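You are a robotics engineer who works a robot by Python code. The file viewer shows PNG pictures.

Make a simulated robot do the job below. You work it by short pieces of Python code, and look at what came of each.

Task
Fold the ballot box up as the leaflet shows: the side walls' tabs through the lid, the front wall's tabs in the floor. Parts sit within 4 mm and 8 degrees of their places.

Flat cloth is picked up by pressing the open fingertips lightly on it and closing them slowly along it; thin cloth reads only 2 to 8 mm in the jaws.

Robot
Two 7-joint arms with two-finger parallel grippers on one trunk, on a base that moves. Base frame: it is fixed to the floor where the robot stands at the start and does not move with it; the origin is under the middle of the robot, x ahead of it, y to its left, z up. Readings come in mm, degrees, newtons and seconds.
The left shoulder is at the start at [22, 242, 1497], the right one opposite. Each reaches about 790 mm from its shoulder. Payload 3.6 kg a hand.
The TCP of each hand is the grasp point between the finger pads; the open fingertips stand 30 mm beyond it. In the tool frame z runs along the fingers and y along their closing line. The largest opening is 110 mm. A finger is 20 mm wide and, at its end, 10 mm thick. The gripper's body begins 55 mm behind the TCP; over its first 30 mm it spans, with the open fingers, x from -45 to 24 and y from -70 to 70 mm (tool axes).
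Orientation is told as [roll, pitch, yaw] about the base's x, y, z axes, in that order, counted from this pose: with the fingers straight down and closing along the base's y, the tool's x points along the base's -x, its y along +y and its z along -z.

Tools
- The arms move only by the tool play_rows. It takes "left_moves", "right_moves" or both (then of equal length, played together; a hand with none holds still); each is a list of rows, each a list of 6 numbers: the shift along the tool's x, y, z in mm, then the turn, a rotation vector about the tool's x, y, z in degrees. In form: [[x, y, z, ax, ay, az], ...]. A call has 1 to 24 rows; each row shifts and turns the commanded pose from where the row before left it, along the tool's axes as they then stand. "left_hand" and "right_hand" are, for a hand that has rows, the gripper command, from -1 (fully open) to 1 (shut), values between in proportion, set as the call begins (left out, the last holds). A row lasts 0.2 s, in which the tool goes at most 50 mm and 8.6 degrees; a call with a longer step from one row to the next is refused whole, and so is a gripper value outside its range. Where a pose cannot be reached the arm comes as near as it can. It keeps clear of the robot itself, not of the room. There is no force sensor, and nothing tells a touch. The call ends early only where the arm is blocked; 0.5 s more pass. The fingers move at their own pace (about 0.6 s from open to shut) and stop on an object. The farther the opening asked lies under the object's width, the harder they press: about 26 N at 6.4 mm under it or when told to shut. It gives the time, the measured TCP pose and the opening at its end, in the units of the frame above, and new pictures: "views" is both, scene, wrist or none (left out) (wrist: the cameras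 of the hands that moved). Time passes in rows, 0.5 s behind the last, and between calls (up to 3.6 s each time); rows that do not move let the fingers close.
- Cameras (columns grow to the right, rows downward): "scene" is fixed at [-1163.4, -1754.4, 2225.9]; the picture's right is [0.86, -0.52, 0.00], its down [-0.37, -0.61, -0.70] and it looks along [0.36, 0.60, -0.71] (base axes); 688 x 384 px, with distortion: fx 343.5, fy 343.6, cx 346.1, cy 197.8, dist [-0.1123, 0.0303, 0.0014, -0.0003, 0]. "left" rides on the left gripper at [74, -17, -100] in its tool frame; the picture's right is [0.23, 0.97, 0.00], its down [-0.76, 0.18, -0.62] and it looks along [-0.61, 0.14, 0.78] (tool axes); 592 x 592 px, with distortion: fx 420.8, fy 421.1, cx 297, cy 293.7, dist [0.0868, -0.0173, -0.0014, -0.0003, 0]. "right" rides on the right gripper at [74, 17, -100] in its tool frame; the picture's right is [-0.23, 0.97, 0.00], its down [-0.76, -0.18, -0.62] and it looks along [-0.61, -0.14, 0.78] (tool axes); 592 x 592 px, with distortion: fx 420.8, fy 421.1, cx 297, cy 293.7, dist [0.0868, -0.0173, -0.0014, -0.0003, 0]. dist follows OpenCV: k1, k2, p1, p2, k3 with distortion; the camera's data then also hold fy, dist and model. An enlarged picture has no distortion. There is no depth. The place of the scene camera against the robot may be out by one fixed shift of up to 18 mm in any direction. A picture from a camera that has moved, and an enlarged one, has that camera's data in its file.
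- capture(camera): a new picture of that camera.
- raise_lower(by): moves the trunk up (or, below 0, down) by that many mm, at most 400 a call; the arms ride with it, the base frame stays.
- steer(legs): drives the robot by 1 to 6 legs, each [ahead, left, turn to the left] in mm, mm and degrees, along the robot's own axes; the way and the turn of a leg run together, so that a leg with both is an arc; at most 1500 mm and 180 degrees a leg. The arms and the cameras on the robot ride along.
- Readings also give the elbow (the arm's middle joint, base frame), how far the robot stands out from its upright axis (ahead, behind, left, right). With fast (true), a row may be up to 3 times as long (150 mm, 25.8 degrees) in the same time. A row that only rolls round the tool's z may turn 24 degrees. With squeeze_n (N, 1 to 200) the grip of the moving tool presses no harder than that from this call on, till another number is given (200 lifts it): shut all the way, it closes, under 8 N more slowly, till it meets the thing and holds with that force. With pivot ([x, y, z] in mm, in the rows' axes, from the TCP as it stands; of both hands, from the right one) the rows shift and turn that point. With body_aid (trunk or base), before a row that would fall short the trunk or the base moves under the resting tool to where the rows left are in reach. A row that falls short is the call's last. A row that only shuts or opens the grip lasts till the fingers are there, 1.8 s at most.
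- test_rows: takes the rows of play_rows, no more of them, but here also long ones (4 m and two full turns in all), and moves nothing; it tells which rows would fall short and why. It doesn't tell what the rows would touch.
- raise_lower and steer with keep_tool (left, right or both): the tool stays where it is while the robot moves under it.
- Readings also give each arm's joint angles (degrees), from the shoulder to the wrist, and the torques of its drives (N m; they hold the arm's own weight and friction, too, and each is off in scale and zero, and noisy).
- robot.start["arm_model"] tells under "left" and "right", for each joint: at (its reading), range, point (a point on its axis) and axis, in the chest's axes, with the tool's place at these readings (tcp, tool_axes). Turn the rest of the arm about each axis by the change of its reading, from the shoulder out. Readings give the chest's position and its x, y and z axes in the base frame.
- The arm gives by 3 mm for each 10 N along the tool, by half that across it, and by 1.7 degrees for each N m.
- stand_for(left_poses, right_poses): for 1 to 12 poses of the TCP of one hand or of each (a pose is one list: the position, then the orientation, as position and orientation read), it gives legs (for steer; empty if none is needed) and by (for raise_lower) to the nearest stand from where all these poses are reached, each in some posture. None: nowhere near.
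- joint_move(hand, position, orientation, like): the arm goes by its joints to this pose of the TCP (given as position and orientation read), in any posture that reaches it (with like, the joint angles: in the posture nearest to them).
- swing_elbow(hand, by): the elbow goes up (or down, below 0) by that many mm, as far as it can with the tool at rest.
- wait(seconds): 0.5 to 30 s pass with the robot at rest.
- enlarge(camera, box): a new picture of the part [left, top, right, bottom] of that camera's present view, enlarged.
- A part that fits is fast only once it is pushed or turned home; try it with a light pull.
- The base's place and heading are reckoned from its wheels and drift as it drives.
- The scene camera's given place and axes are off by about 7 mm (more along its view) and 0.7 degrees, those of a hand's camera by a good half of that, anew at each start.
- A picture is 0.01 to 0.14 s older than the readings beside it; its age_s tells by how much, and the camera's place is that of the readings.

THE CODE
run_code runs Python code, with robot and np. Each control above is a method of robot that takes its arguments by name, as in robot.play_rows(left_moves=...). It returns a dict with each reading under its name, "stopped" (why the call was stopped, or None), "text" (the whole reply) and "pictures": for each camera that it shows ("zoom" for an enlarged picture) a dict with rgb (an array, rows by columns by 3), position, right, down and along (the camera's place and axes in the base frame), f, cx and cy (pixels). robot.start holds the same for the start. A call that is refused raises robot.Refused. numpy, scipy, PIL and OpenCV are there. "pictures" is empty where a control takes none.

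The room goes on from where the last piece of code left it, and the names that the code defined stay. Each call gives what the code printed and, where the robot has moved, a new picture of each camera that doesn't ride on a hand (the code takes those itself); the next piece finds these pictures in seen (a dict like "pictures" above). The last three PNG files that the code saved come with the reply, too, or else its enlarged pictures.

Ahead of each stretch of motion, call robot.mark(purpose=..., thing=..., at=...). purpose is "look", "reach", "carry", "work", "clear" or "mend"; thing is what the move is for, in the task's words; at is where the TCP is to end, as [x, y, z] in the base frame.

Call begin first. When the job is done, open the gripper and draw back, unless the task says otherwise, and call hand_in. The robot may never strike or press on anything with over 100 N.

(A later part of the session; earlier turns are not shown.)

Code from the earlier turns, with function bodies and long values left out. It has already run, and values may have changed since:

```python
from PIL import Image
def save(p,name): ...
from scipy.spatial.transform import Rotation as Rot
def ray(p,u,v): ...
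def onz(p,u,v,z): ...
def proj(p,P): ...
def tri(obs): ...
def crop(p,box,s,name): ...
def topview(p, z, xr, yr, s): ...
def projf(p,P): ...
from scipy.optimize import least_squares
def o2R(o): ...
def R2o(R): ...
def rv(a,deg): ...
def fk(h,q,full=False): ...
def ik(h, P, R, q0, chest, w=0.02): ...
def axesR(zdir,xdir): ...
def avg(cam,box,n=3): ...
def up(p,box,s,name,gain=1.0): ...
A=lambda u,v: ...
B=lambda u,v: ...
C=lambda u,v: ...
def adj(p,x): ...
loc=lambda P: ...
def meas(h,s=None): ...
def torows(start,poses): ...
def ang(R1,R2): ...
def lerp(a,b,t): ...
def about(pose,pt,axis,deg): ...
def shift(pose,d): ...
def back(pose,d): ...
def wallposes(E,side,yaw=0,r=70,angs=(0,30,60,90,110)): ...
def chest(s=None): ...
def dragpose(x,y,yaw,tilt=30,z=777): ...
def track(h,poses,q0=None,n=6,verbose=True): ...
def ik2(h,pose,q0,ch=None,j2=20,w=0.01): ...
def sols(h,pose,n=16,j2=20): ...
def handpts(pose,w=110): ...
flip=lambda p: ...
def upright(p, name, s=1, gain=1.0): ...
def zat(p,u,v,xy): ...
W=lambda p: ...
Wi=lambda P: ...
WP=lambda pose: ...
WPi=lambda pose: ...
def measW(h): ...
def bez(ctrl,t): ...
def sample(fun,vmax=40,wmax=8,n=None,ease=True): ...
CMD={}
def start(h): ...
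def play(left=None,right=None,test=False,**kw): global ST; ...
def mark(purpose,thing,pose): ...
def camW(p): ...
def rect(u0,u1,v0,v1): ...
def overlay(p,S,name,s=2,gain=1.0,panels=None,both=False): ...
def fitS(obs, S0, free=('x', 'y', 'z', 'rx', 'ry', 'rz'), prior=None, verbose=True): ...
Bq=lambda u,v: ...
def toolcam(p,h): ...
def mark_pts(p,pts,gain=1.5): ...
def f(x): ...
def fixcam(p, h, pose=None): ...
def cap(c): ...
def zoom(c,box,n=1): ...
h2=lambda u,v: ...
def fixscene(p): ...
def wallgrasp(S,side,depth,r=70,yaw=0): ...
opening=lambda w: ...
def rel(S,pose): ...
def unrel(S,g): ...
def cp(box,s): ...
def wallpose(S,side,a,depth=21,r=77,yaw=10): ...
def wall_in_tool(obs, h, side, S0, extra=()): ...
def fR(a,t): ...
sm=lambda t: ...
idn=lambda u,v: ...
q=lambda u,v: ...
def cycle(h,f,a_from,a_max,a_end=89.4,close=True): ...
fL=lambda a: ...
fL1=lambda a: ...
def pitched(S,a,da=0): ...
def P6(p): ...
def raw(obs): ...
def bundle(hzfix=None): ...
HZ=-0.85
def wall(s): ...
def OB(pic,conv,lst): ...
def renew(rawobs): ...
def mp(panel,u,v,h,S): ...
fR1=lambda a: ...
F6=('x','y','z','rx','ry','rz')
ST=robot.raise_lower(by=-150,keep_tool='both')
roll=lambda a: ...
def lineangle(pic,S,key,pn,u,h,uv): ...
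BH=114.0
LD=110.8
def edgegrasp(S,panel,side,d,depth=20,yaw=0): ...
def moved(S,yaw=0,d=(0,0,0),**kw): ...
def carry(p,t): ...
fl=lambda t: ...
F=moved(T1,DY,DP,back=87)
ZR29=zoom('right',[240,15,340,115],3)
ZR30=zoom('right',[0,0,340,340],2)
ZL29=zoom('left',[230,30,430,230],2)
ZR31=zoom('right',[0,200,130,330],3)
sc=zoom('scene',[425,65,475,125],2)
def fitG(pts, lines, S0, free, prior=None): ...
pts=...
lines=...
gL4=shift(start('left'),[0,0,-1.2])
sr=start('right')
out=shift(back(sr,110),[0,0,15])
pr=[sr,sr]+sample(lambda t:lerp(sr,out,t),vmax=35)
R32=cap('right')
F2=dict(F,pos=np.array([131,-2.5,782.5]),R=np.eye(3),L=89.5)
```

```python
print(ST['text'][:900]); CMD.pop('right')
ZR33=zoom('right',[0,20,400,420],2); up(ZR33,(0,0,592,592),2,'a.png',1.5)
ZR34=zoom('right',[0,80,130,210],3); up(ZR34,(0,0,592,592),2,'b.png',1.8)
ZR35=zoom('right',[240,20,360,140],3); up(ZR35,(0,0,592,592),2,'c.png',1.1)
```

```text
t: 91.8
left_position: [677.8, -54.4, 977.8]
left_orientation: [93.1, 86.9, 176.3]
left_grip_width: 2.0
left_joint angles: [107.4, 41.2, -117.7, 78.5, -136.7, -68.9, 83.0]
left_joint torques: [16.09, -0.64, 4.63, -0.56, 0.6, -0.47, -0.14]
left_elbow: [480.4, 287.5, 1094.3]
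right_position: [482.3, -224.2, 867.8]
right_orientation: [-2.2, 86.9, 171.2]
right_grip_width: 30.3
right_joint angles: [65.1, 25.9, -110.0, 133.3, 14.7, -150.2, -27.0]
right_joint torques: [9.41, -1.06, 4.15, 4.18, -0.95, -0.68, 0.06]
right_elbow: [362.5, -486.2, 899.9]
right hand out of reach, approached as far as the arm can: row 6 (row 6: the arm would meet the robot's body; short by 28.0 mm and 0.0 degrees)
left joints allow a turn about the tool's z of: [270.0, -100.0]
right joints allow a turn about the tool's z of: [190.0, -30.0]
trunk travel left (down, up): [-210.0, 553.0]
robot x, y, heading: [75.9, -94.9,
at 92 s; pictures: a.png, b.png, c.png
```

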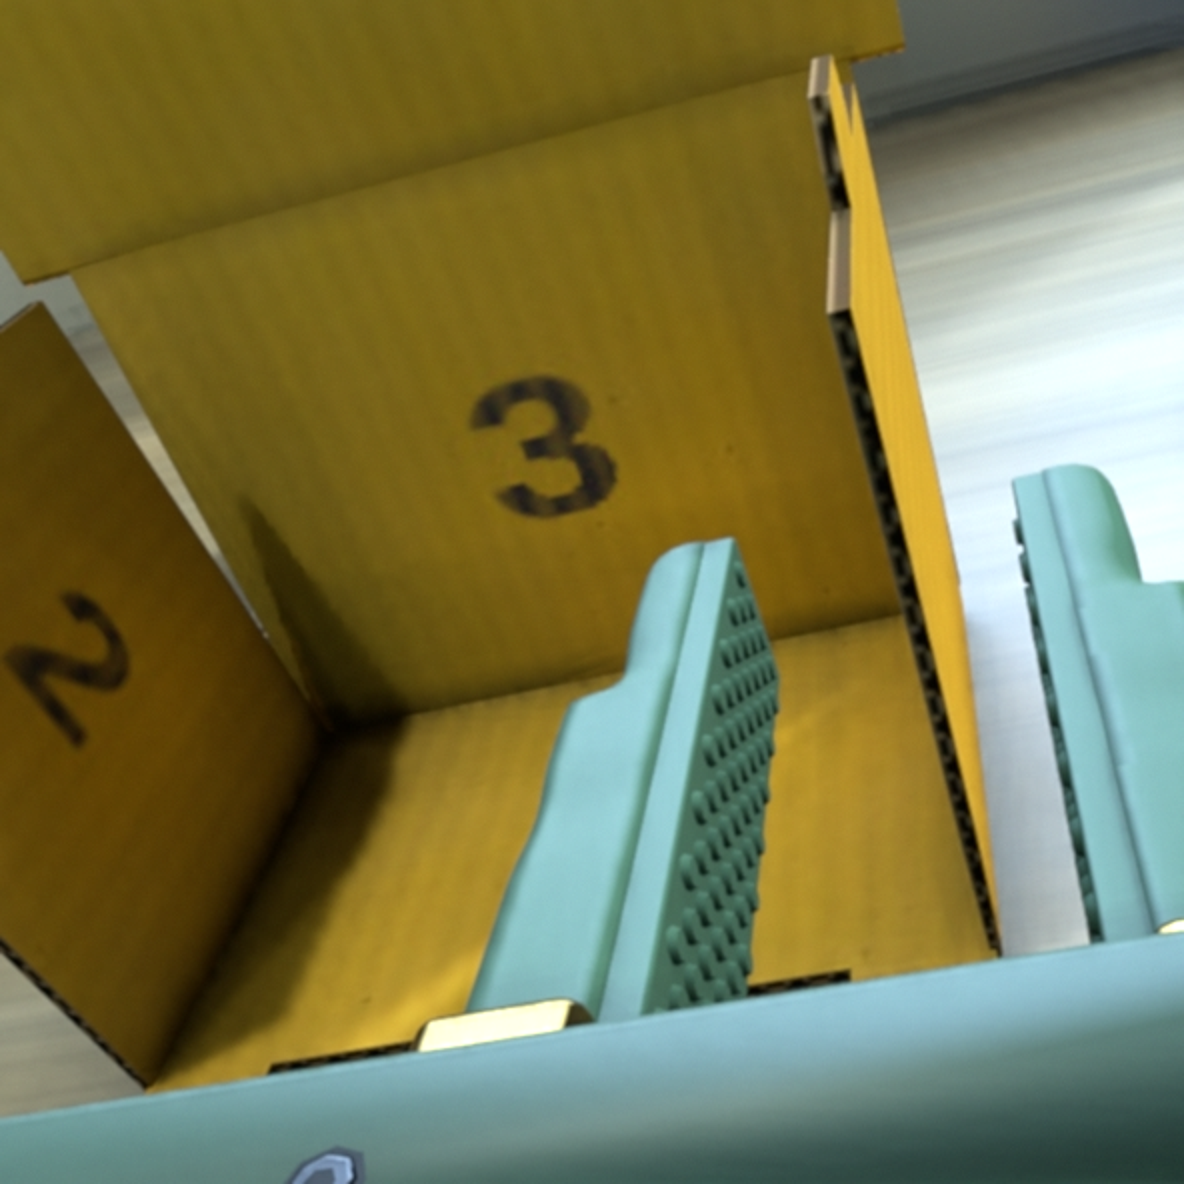

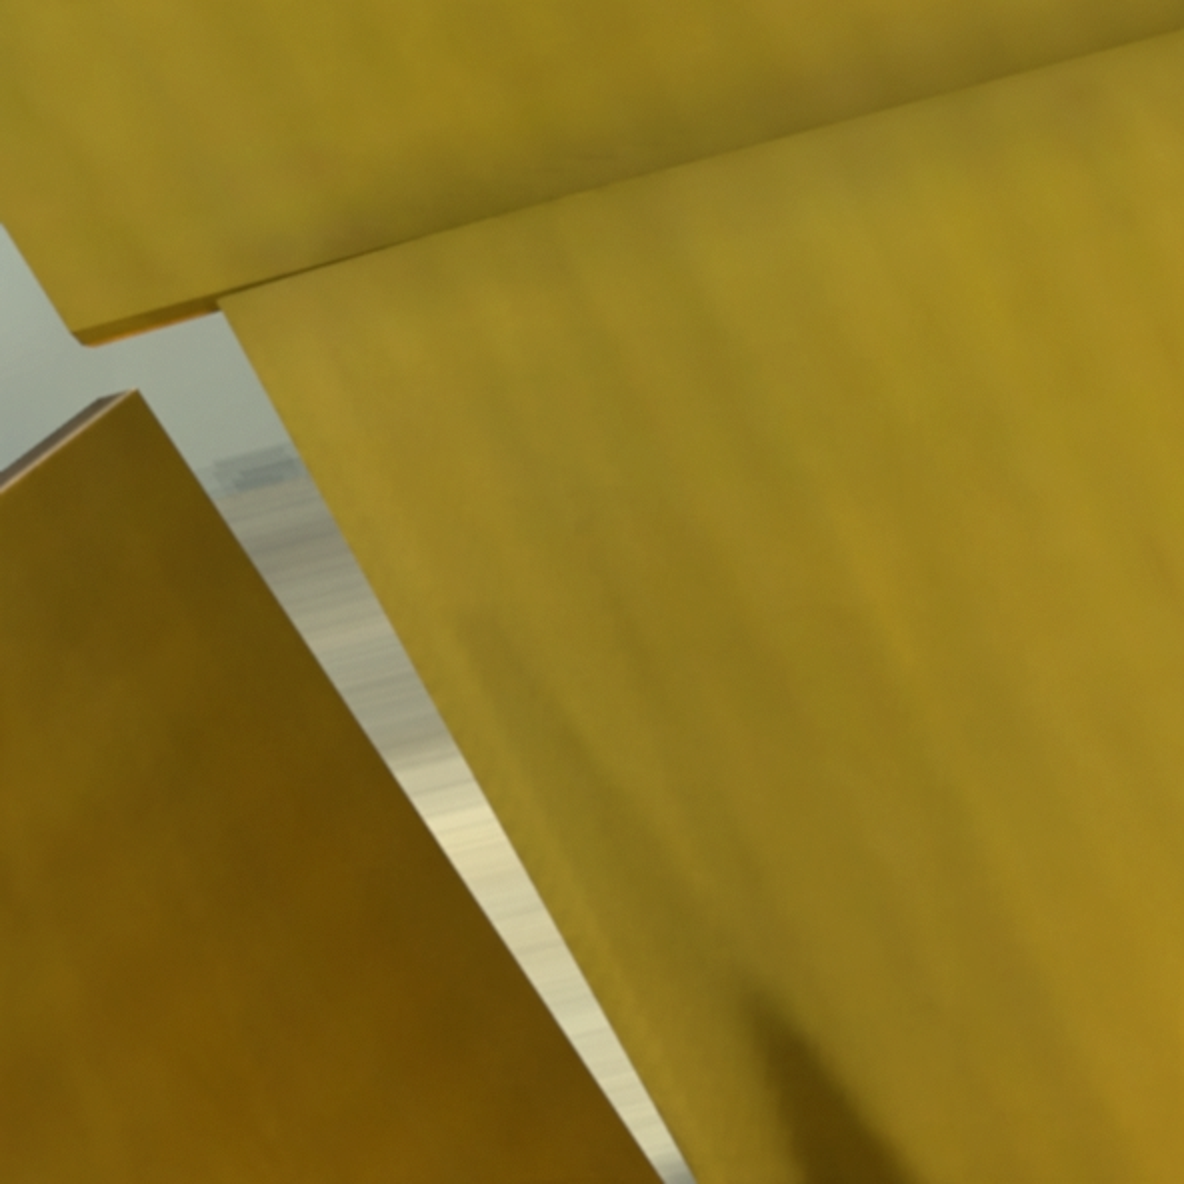

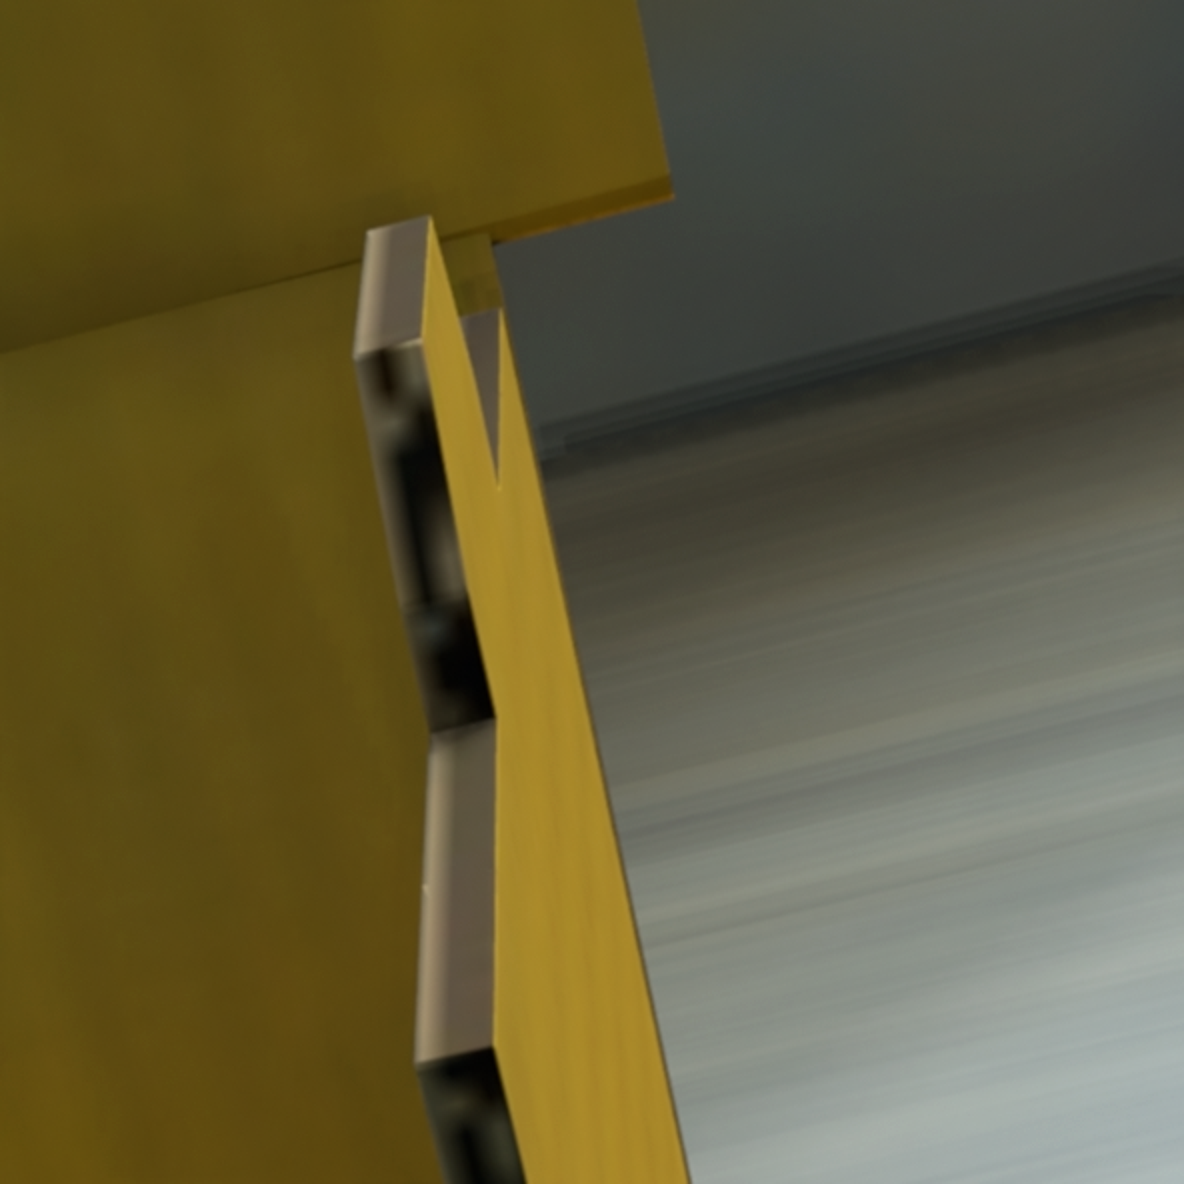

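```python
pts=OB(ZR35,h2,[('R',-43.8,-204.8,0,367,230),('R',-43.8,-204.8,-3,431,215),('R',-66,-204.8,0,354,357),('R',-66,-204.8,-3,422,340),('R',-72.4,-191.8,0,431,734),('R',-72.4,-191.8,-3,496,717),('R',-108.5,-191.8,0,416,1065),('R',-108.5,-191.8,-3,495,1046),('R',-1.3,-191.8,-3,500,307)])
pts+=OB(ZR34,h2,[('L',-1.3,191.8,0,137,389)])+OB(ZR33,h2,[('floor',-108,55,0,271,1065),('floor',-108,-55,0,850,969)])
pts+=[(ZR35,'lid',114.4,-92.4,0,*h2(670,176)),(ZR35,'back',113.2,-82,0,*h2(490,235)),(ZR34,'lid',114.4,92.4,0,*h2(72,333)),(ZR34,'back',113.2,82,0,*h2(218,298)),(ZR33,'floor',-1.2,79.1,0,*h2(328,733)),(ZR33,'floor',-108.1,79.1,0,*h2(152,1085))]
lines=[(ZR34,'L',(-1.25,90),(-1.25,150),0,*h2(665,1184)),(ZR34,'back',(10,82),(90,82),0,*h2(696,1184)),(ZR34,'L',(-1.25,190.9),(-30,190.9),0,*h2(0,491)),(ZR33,'L',(-108.1,90),(-108.1,150),0,*h2(2,936)),
(ZR33,'floor',(-0.9,-50),(-0.9,50),0,*h2(897,614)),(ZR33,'floor',(-0.9,-50),(-0.9,50),0,*h2(410,716)),(ZR33,'R',(-108.1,-90),(-108.1,-150),-2.75,*h2(1001,950)),(ZR34,'lid',(120,92.4),(150,92.4),0,*h2(0,220))]
Sf=fitG(pts,lines,dict(F2,pos=F2['pos']+[-10,0,0],back=82,lid=5),F6+('L','Rr','back','lid'),prior={'rx':.5,'ry':.5,'lid':3})
P,R=measW('left'); print('left TCP in lid coords',[(P+30*R[:,2]-mp('lid',BH,0,-1.4,Sf))@(mp('lid',BH+a,b,-1.4+c,Sf)-mp('lid',BH,0,-1.4,Sf)) for a,b,c in ((1,0,0),(0,1,0),(0,0,1))])
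```

```text
pos [121.9  -1.6 780.2] rot [-0.15, 0.63, 0.03] {'L': 89.54, 'Rr': 89.49, 'back': 82.17, 'lid': 10.82, 'front': 0.0} res [ 0.5  0.8  0.1  0.7  0.3  0.3  0.1  0.3 -0.   0.1 -0.   0.2 -0.2 -0.6
 -0.4 -0.5  0.2  0.5  0.   0.2  0.3 -0.8 -1.6 -0.1 -1.  -2.1 -0.7 -1.1
 -0.7 -2.1 -0.6 -0.6  0.6  0.   0.1  0.1  0.  -0.3  0.4  0.3  1.8  0.
 -0.8 -0.1 -0.1  0.5  0.8]
left TCP in lid coords [np.float64(85.79283921069478), np.float64(79.75922389920126), np.float64(-5.019522750690174)]
at 92 s; pictures: none, as the robot has not moved
```

```python
F3=dict(F,pos=np.array([130.5,-2.0,781.]),R=rv([0,0,1],0.0),back=87,lid=0,front=0)
gF=edgegrasp(F3,'front','right',60,20)
s0=measW('right')
pr=sample(lambda t:bez([s0,lerp(shift(s0,[0,-70,50]),(s0[0]+[0,-70,50],gF[1]),0.15),(np.array([70,-190,1030.]),lerp(s0,gF,0.8)[1]),back(gF,75),back(gF,36)],t))+sample(lambda t:lerp(back(gF,36),gF,t),vmax=18,ease=False)
for p in pr: print(p[0],p[0]+30*p[1][:,2],back(p,190)[0])
t=play(None,pr,test=True)
if 'every row' in t['text']:
    mark('reach','front wall',gF); play(None,pr,right_hand=opening(44))
    R36=cap('right'); L36=cap('left'); overlay(R36,F3,'a.png',both=True,panels=['front','lid']); overlay(L36,F3,'b.png',both=True,panels=['front','lid'])
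```

```text
[-32.  -97.1 879.5] [ -2.1 -95.2 877.9] [-221.3 -109.5  889.7]
[ -23.8 -116.5  900.1] [   5.6 -110.6  898.5] [-209.7 -154.1  910.1]
[ -12.9 -130.1  918.5] [  15.4 -120.3  917. ] [-192.2 -192.3  928.1]
[  -0.6 -140.7  935.9] [  26.1 -127.1  934.5] [-170.  -226.3  944.9]
[  12.8 -149.1  952.6] [  37.5 -132.1  951.3] [-143.6 -256.6  961. ]
[  27.3 -155.9  968.9] [  49.5 -135.7  967.8] [-113.4 -283.4  976.4]
[  42.7 -161.   984.9] [  62.  -138.1  983.9] [ -79.7 -306.2  991.4]
[  59.1 -164.6 1000.6] [  75.2 -139.3  999.7] [ -42.8 -324.9 1006. ]
[  76.6 -166.4 1016. ] [  89.2 -139.2 1015.4] [  -2.9 -338.9 1020.2]
[  95.4 -166.  1031.3] [ 104.2 -137.3 1030.8] [  39.6 -347.6 1034.2]
[ 116.  -161.8 1046.3] [ 120.9 -132.2 1046.1] [  85.  -349.2 1048. ]
[ 139.5 -147.2 1061.1] [ 140.4 -117.3 1061.1] [ 133.6 -337.1 1061.4]
[ 146.  -130.  1064.5] [ 146.  -100.  1064.5] [ 146.  -320.  1064.5]
[ 146.  -118.  1064.5] [ 146.   -88.  1064.5] [ 146.  -308.  1064.5]
[ 146.  -106.  1064.5] [ 146.   -76.  1064.5] [ 146.  -296.  1064.5]
[ 146.   -94.  1064.5] [ 146.   -64.  1064.5] [ 146.  -284.  1064.5]
right hand would fall short: row 3, 4, 5, 6, 7, 8, 9 (row 3: joint 4 at its end (1 is at the shoulder); short by 24.0 mm and 7.0 degrees; another posture of the arm reaches the last pose; with body_aid the robot looks for a place from which the rows are in reach)
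at 92 s; pictures: scene
```

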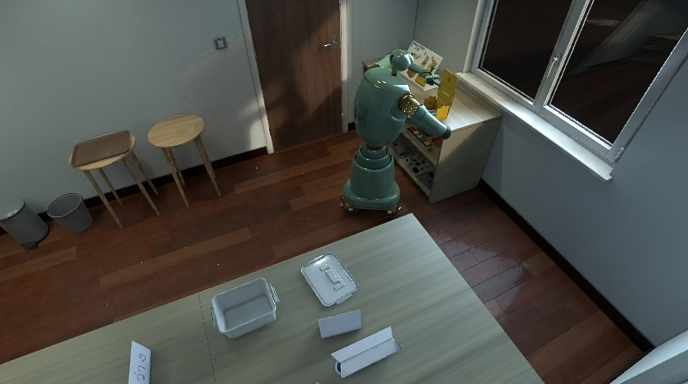

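```python
def via(p,f): return (np.array(p,float),lerp(s0,gF,f)[1])
pr=sample(lambda t:bez([s0,via([-30,-165,862],0.2),via([70,-190,870],0.7),via([146,-185,1010],1.0),back(gF,75),back(gF,36)],t))+sample(lambda t:lerp(back(gF,36),gF,t),vmax=18,ease=False)
for p in pr: print(p[0],p[0]+30*p[1][:,2],back(p,190)[0])
t=play(None,pr,test=True)
if 'every row' in t['text']:
    mark('reach','front wall',gF); play(None,pr,right_hand=opening(44))
    R36=cap('right'); L36=cap('left'); overlay(R36,F3,'a.png',both=True,panels=['front','lid']); overlay(L36,F3,'b.png',both=True,panels=['front','lid'])
```

```text
[-31.7 -97.6 867. ] [ -1.8 -95.5 865.3] [-221.  -110.5  877.2]
[ -23.2 -118.7  867.3] [   6.2 -112.7  865.8] [-209.1 -156.6  877.3]
[ -11.7 -134.   870.2] [  16.6 -124.2  868.7] [-191.  -196.2  879.8]
[   1.5 -145.8  875.4] [  28.3 -132.3  874. ] [-168.  -231.2  884.5]
[  16.1 -155.2  883. ] [  40.8 -138.3  881.7] [-140.7 -262.3  891.4]
[  31.5 -162.7  893.1] [  53.8 -142.6  891.9] [-109.7 -289.6  900.6]
[  47.8 -168.5  905.8] [  67.3 -145.7  904.8] [ -75.4 -313.   912.3]
[  64.8 -172.8  921.5] [  81.1 -147.6  920.7] [ -38.2 -332.4  927. ]
[  82.4 -175.5  940.7] [  95.2 -148.4  940.1] [   1.4 -347.3  945. ]
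[ 100.7 -176.2  964.4] [ 109.8 -147.6  963.9] [  43.  -357.2  967.4]
[ 119.5 -173.9  994.2] [ 124.8 -144.4  993.9] [  86.2 -360.9  996. ]
[ 135.7 -166.4 1027.7] [ 137.7 -136.5 1027.6] [ 122.9 -356.  1028.4]
[ 145.2 -147.7 1058.6] [ 145.4 -117.7 1058.6] [ 144.3 -337.7 1058.7]
[ 146.  -130.  1064.5] [ 146.  -100.  1064.5] [ 146.  -320.  1064.5]
[ 146.  -118.  1064.5] [ 146.   -88.  1064.5] [ 146.  -308.  1064.5]
[ 146.  -106.  1064.5] [ 146.   -76.  1064.5] [ 146.  -296.  1064.5]
[ 146.   -94.  1064.5] [ 146.   -64.  1064.5] [ 146.  -284.  1064.5]
every row is in reach
right at [ 146.7  -94.5 1067.2] err [ 0.7 -0.5  2.7] [-0.2 -0.1  0. ] w 44.1 q [121.6, 38.7, -123.7, 81.0, -130.9, -67.0, 88.3] tq [17.55, -1.12, 7.14, -1.85, 0.73, 0.0, -0.03]
at 96 s; pictures: scene, a.png, b.png
```

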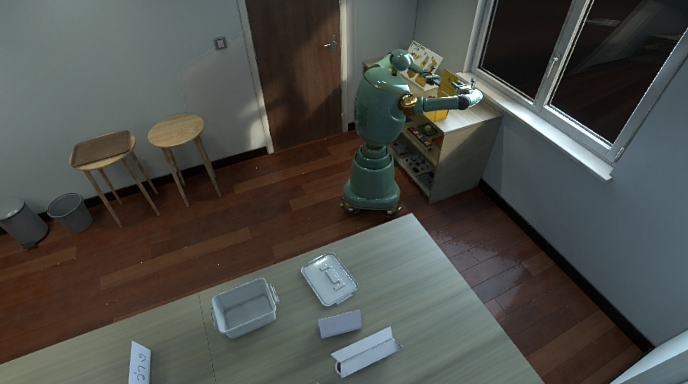

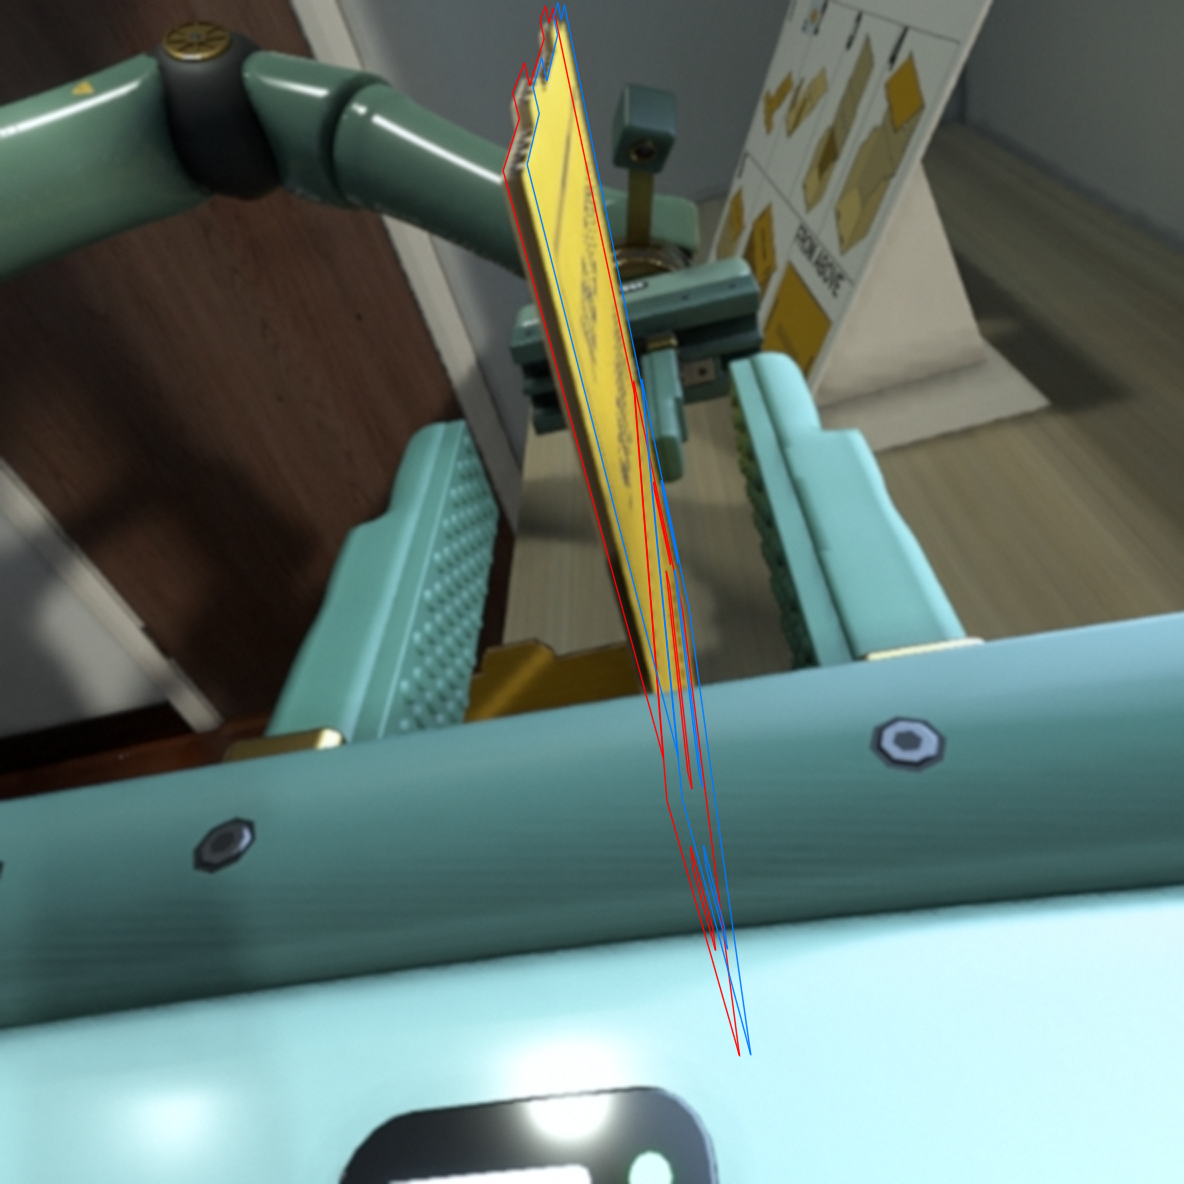

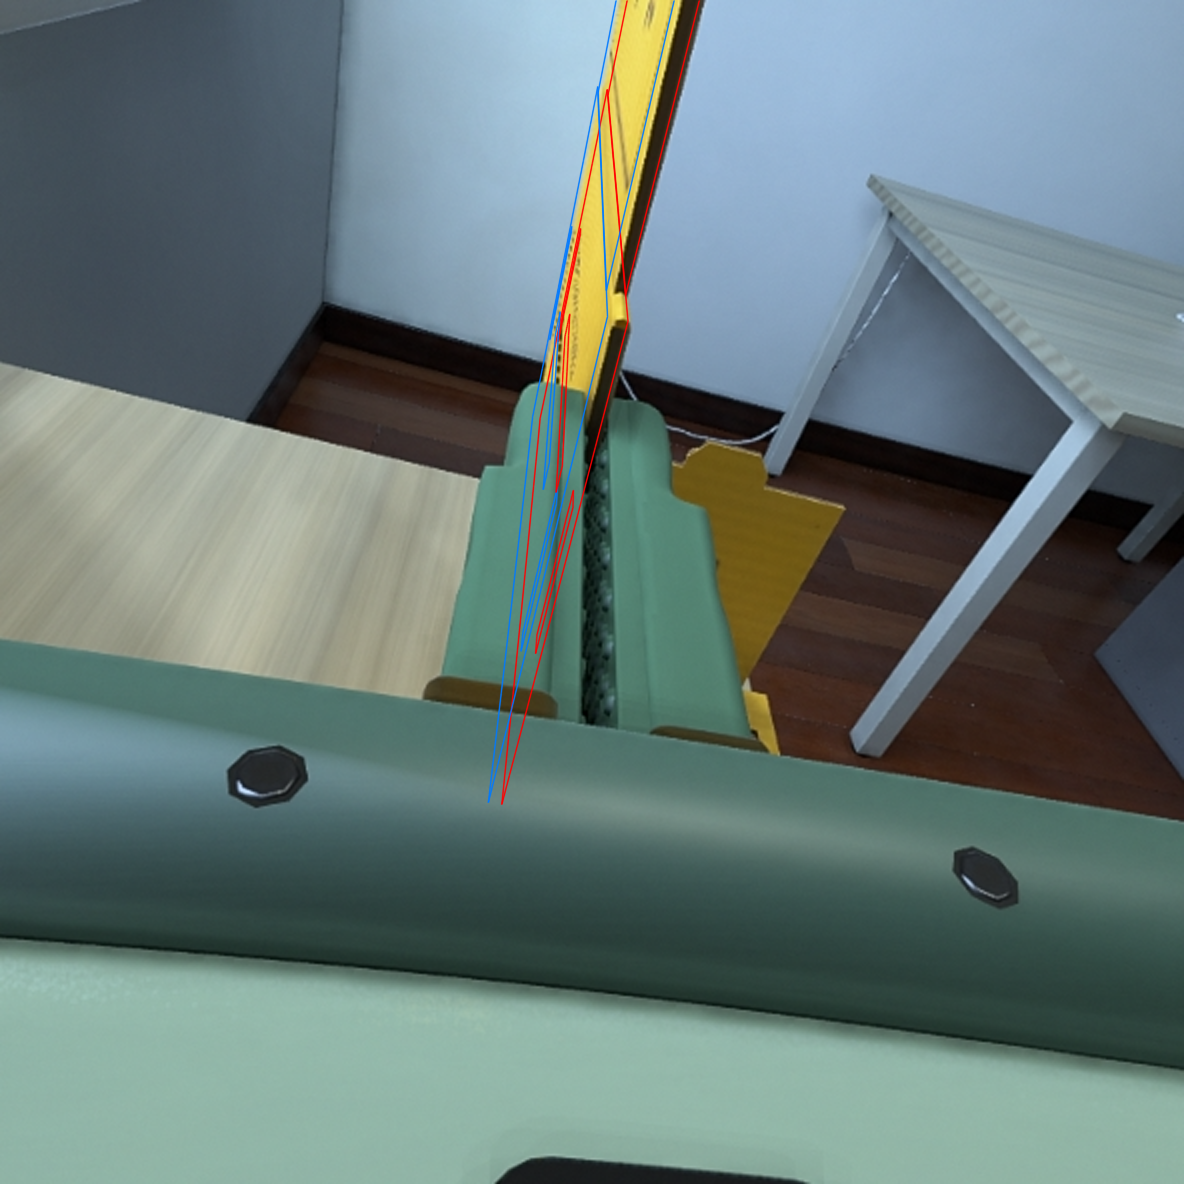

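```python
mark('work','front wall',gF)
play(None,[gF,gF],right_hand=1)
ZR37=zoom('right',[200,0,400,200],2); up(ZR37,(0,0,592,592),2,'a.png',1.0)
ZR38=zoom('right',[260,150,380,270],2); overlay(ZR38,F3,'b.png',panels=['front','lid'])
```

```text
right at [ 146.5  -94.2 1067.3] err [ 0.5 -0.2  2.8] [-0.2  0.2  0.1] w 1.9 q [121.6, 38.6, -123.7, 81.0, -130.9, -67.1, 88.6] tq [17.32, -0.78, 7.31, -2.86, 0.84, 0.02, -0.01]
at 97 s; pictures: scene, a.png, b.png
```

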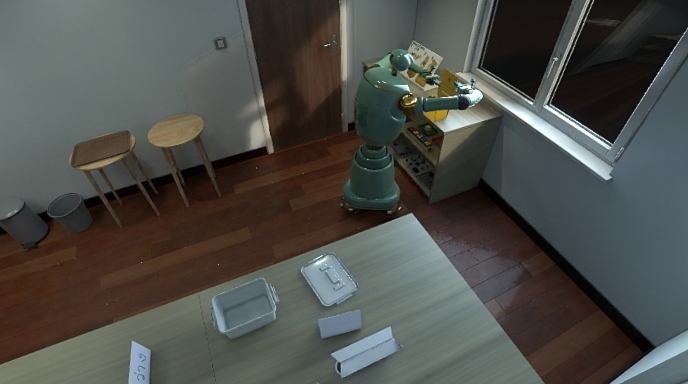

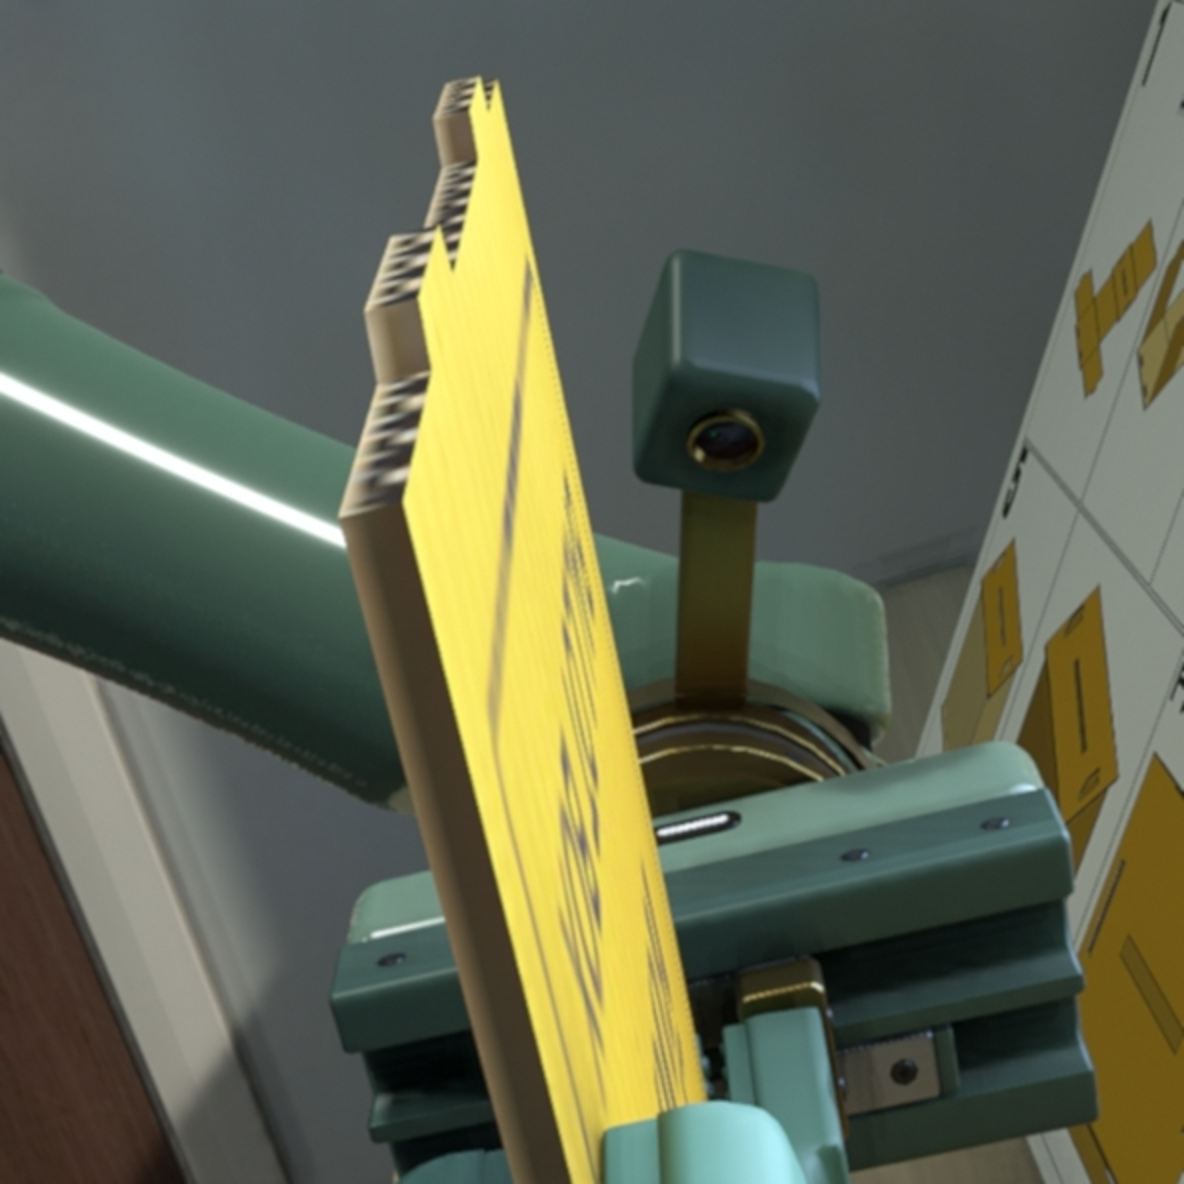

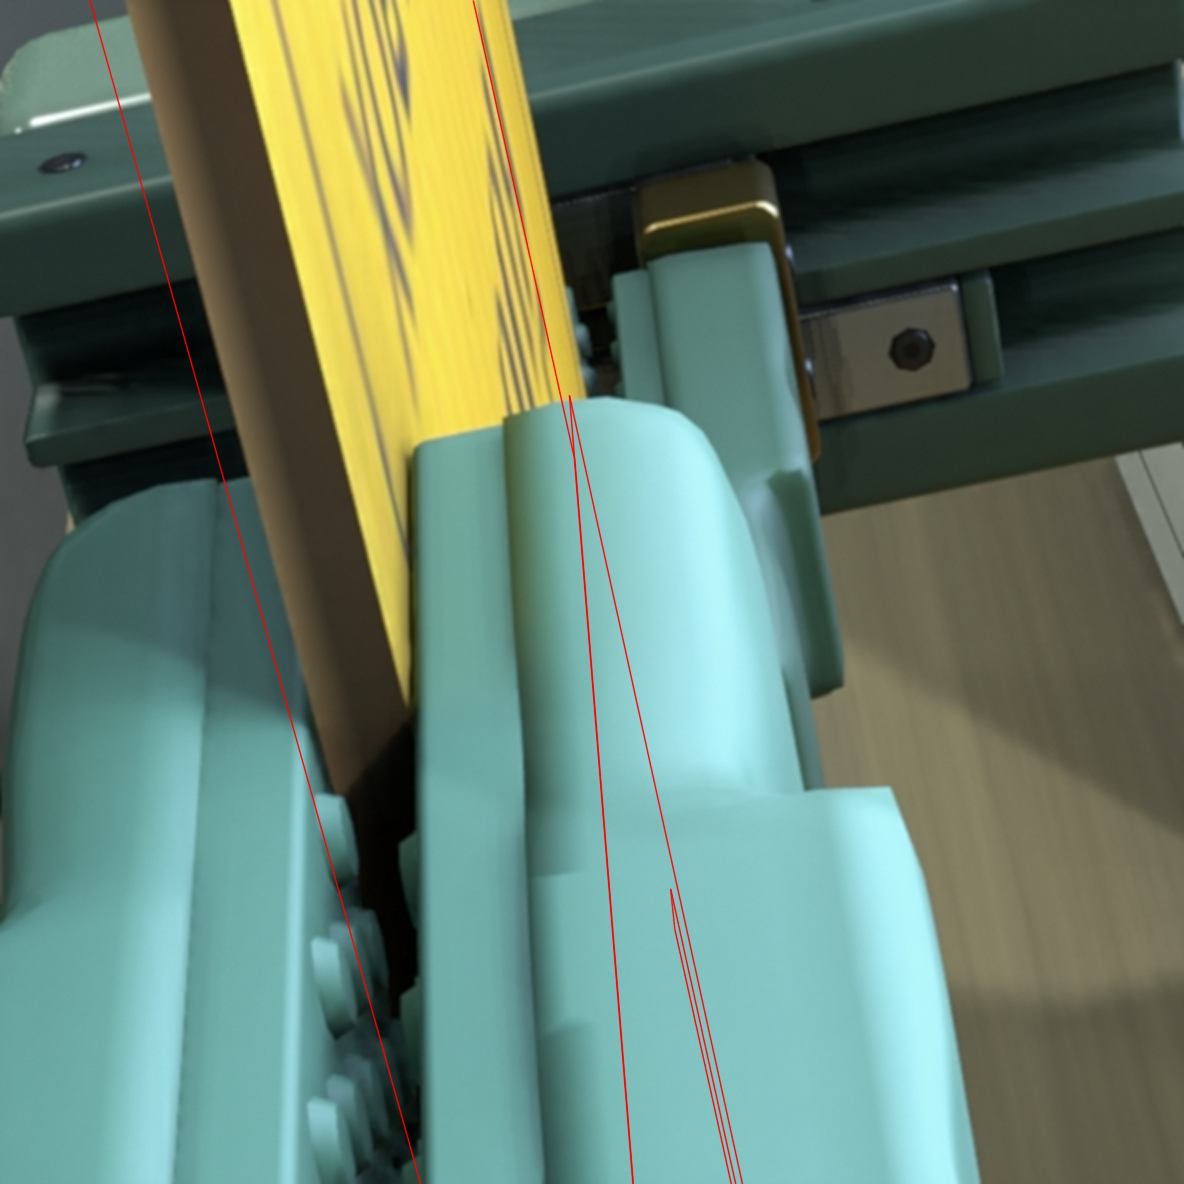

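```python
t_=-2.75
pts=[(ZR37,'front',u,v,h,*h2(x,y)) for u,v,h,x,y in ((336.9,-82,0,340,516),(336.9,-82,t_,404,501),(336.9,82,t_,498,80),(336.9,-53,0,377,386),(336.9,-53,t_,430,372),(340.9,-53,0,365,311),(340.9,-53,t_,419,298),(340.9,-27,0,388,237),(340.9,-27,t_,439,226),(340.9,27,0,433,118),(340.9,27,t_,470,110),(340.9,53,t_,480,76))]
lines=[(ZR37,'front',(240,-82),(330,-82),t_,*h2(570,1184)),(ZR37,'front',(240,82),(330,82),t_,*h2(704,1100))]
Sw=fitG(pts,lines,F3,F6,prior={'rx':.4,'ry':.4,'rz':.5})
P,R=measW('right'); ht=[R.T@(mp('front',BH+LD,v,HZ,Sw)-P) for v in (-82,82)]; print(ht)
P,R=measW('left'); print('left sees crease at',[R.T@(mp('front',BH+LD,v,HZ,Sw)-P) for v in (-82,82)])
```

```text
pos [125.   18.8 775.7] rot [-0.06, 0.66, -0.13] {'L': 90.1, 'Rr': 90.0, 'back': 87.0, 'lid': 0.0, 'front': 0.0} res [ 1.2 -0.1 -0.5  0.2 -0.1  0.7  1.3  0.1  0.1  0.5  0.2 -0.1 -1.   0.1
  1.  -0.7 -0.7 -0.7  0.2  0.3 -0.6  0.2 -0.4 -0.6  0.3 -0.3 -0.1  0.7
 -0.1]
[array([-68.2,  -3.4,  31.5]), array([-67.8,  -2.8, 195.5])]
left sees crease at [array([ 20.5,   2.9, 171.9]), array([20.8,  2.2,  7.9])]
at 97 s; pictures: none, as the robot has not moved
```

```python
def intool(pic,h,uv,axis,val):
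    P,R=measW(h); o,d=ray(pic,*uv); o=R.T@(o-P); d=R.T@d; return o+d*(val-o[axis])/d[axis]
e=intool(ZR38,'right',h2(411,712),0,9.9); print('edge at finger',e,'tip',intool(ZR38,'right',h2(413,443),0,9.9))
for z_ in (e[2],): print('near corner',intool(ZR37,'right',h2(340,516),2,z_),intool(ZR37,'right',h2(404,501),2,z_),'far',intool(ZR37,'right',h2(498,80),2,z_+164))
# left grip: lid's ear
e2=intool(ZL29,'left',h2(377,1075),0,9.9); print('left edge at finger',e2,'ear',intool(ZL29,'left',h2(457,770),2,e2[2]),intool(ZL29,'left',h2(512,781),2,e2[2]),'far ear',intool(ZL29,'left',h2(410,95),2,e2[2]+184.8))
```

```text
edge at finger [ 9.9  1.7 11.5] tip [ 9.9  1.9 30.1]
near corner [48.1 -1.  11.5] [48.   1.8 11.5] far [ 46.4   1.1 175.5]
left edge at finger [ 9.9  0.3 19.3] ear [26.6  0.5 19.3] [26.7  3.2 19.3] far ear [ 26.7   0.3 204.1]
at 97 s; pictures: none, as the robot has not moved
```

```python
gF0=start('right'); HF=gF0[0]+gF0[1]@np.array([-64.0,-0.15,0]); axF=-gF0[1][:,2]
fF=lambda a:about(gF0,HF,axF,a)
print(fF(90)[0])
pr=sample(lambda t:fF(143*t),wmax=8.4); pr2=sample(lambda t:fF(143-51*t),wmax=8.0)
t=play(None,pr+pr2[1::2],test=True)
if 'every row' in t['text']:
    mark('work','front wall',pr[-1]); play(None,pr)
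    R39=cap('right'); L39=cap('left'); Image.fromarray(np.hstack([L39['rgb'],R39['rgb']])).save('a.png'); print(measW('left')[0],ST['left_grip_width'],ST['left_joint torques'])
```

```text
[  78.6  -94.  1004.1]
every row is in reach
right at [102.5 -93.8 955.4] err [1.3 0.2 3.7] [-0.1  0.6  0.2] w 1.9 q [101.3, 45.1, -111.7, 88.5, -144.7, -59.4, -64.4] tq [15.8, -0.25, 7.3, -0.55, 0.42, 0.3, -0.27]
[140.7 109.2 977. ] 2.1 [16.4, -1.1, 4.94, 0.73, 0.92, -0.6, 0.37]
at 102 s; pictures: scene, a.png
```

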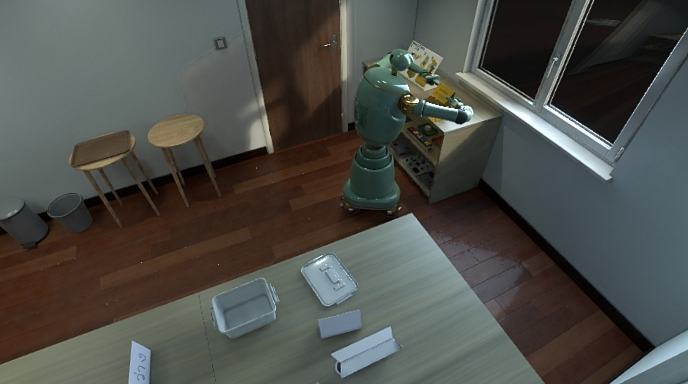

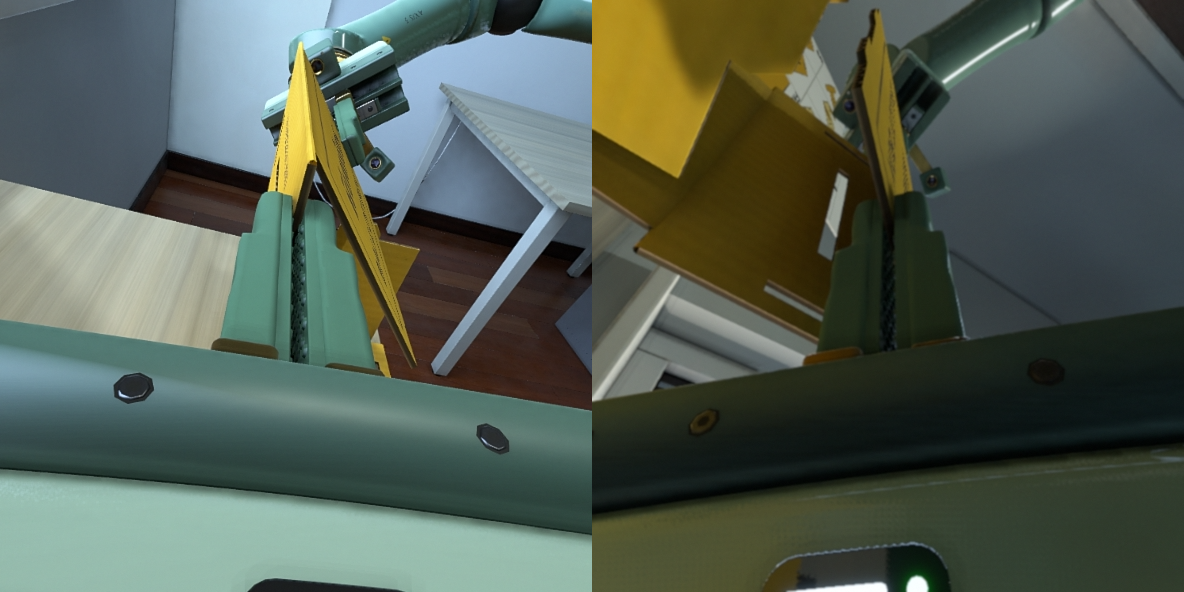

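```python
mark('work','front wall',pr2[-1]); play(None,pr2)
L40=cap('left'); print(ST['left_joint torques'])
play(None,[pr2[-1]],right_hand=opening(30))
L41=cap('left'); R41=cap('right'); print(ST['left_joint torques'])
Image.fromarray(np.hstack([L40['rgb'],L41['rgb']])).save('a.png'); up(R41,(0,0,592,592),2,'b.png',1.6)
```

```text
right at [  77.9  -93.2 1006.1] err [-0.6  0.8  4.2] [-0.2 -0.1 -0.3] w 1.7 q [114.9, 48.2, -121.6, 99.0, -137.2, -54.9, -18.1] tq [14.11, -2.78, 7.91, -0.62, 0.71, -0.08, 0.12]
[17.02, -1.51, 4.92, 0.07, 0.57, -0.73, -0.18]
right at [  76.6  -92.3 1005. ] err [-1.9  1.7  3.1] [-0.3 -0.1 -0.2] w 29.7 q [114.9, 48.1, -121.6, 99.1, -137.1, -54.8, -18.0] tq [15.24, -1.41, 7.63, -0.54, 0.59, -0.22, -0.02]
[15.94, -0.56, 4.69, -0.54, 0.65, -0.25, -0.18]
at 104 s; pictures: scene, a.png, b.png
```

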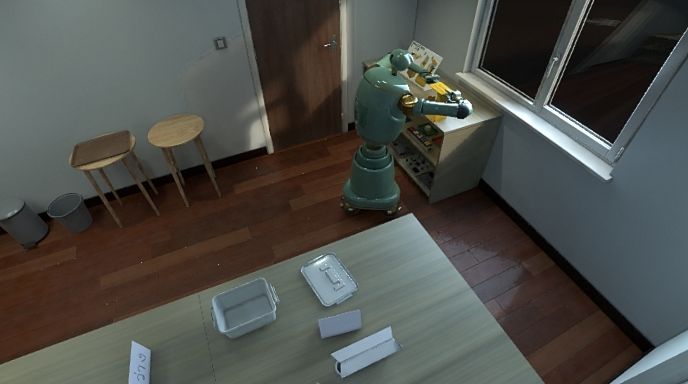

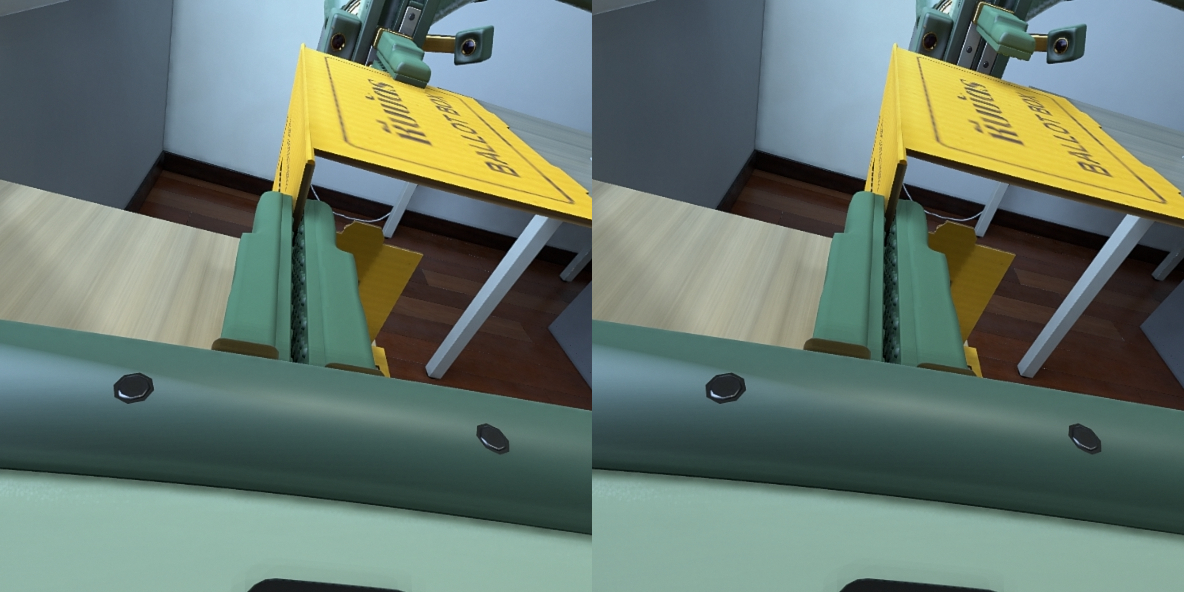

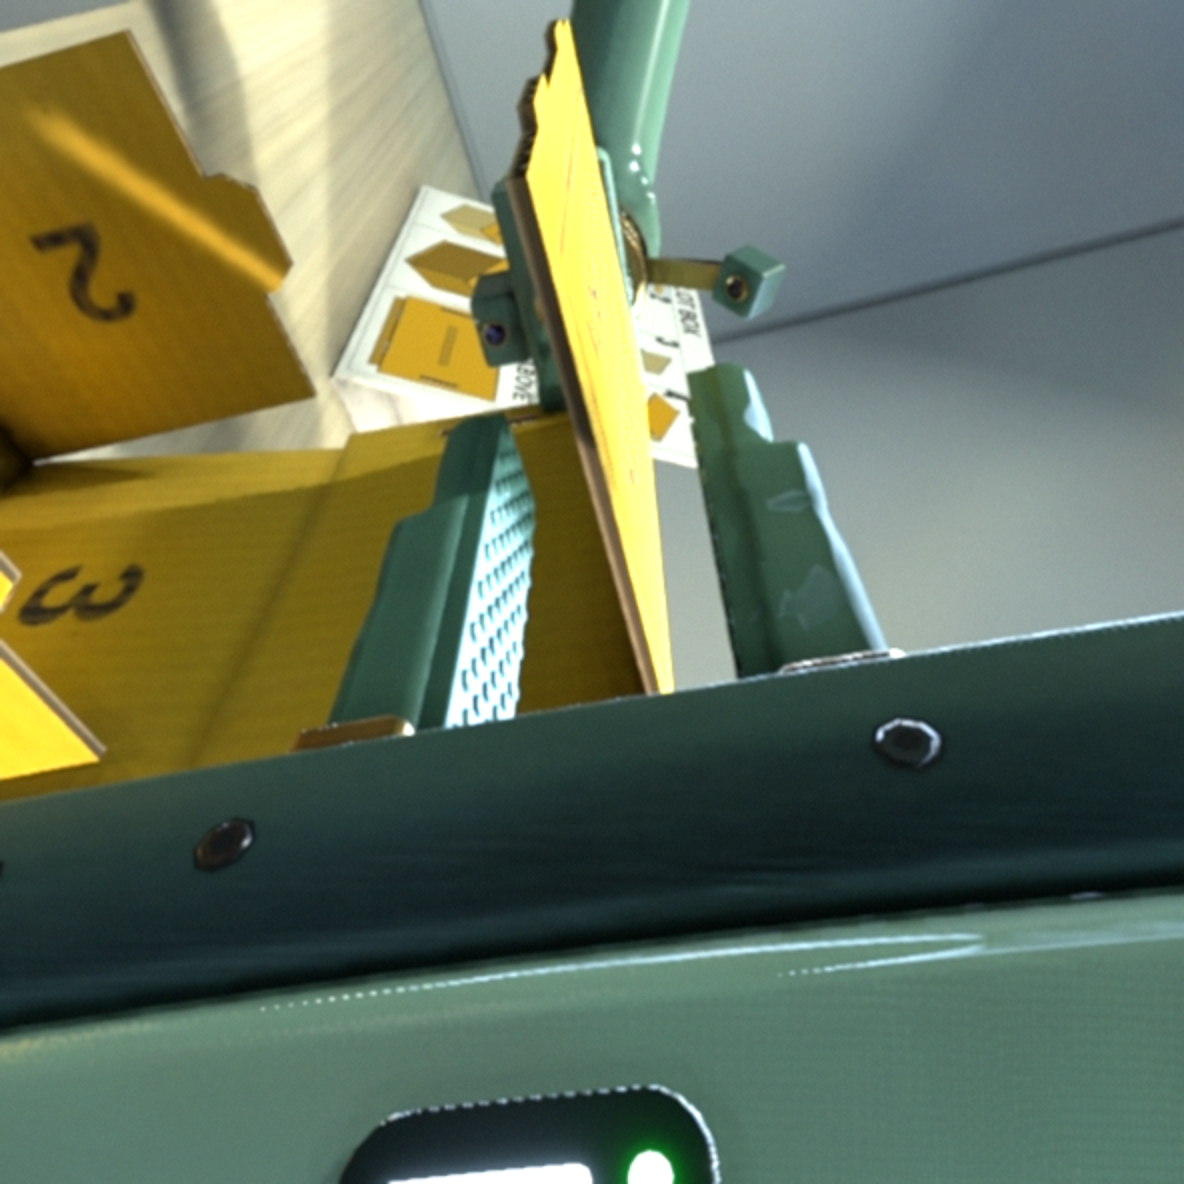

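```python
ZL42=zoom('left',[230,30,430,230],2); ZL43=zoom('left',[280,100,592,400],2); ZR42=zoom('right',[0,0,400,400],2)
Image.fromarray(np.hstack([ZL29['rgb'],ZL42['rgb']])).save('a.png'); up(ZL43,(0,0,592,592),2,'b.png',1.2); up(ZR42,(0,0,592,592),2,'c.png',1.8)
```

```text
at 104 s; pictures: a.png, b.png, c.png
```

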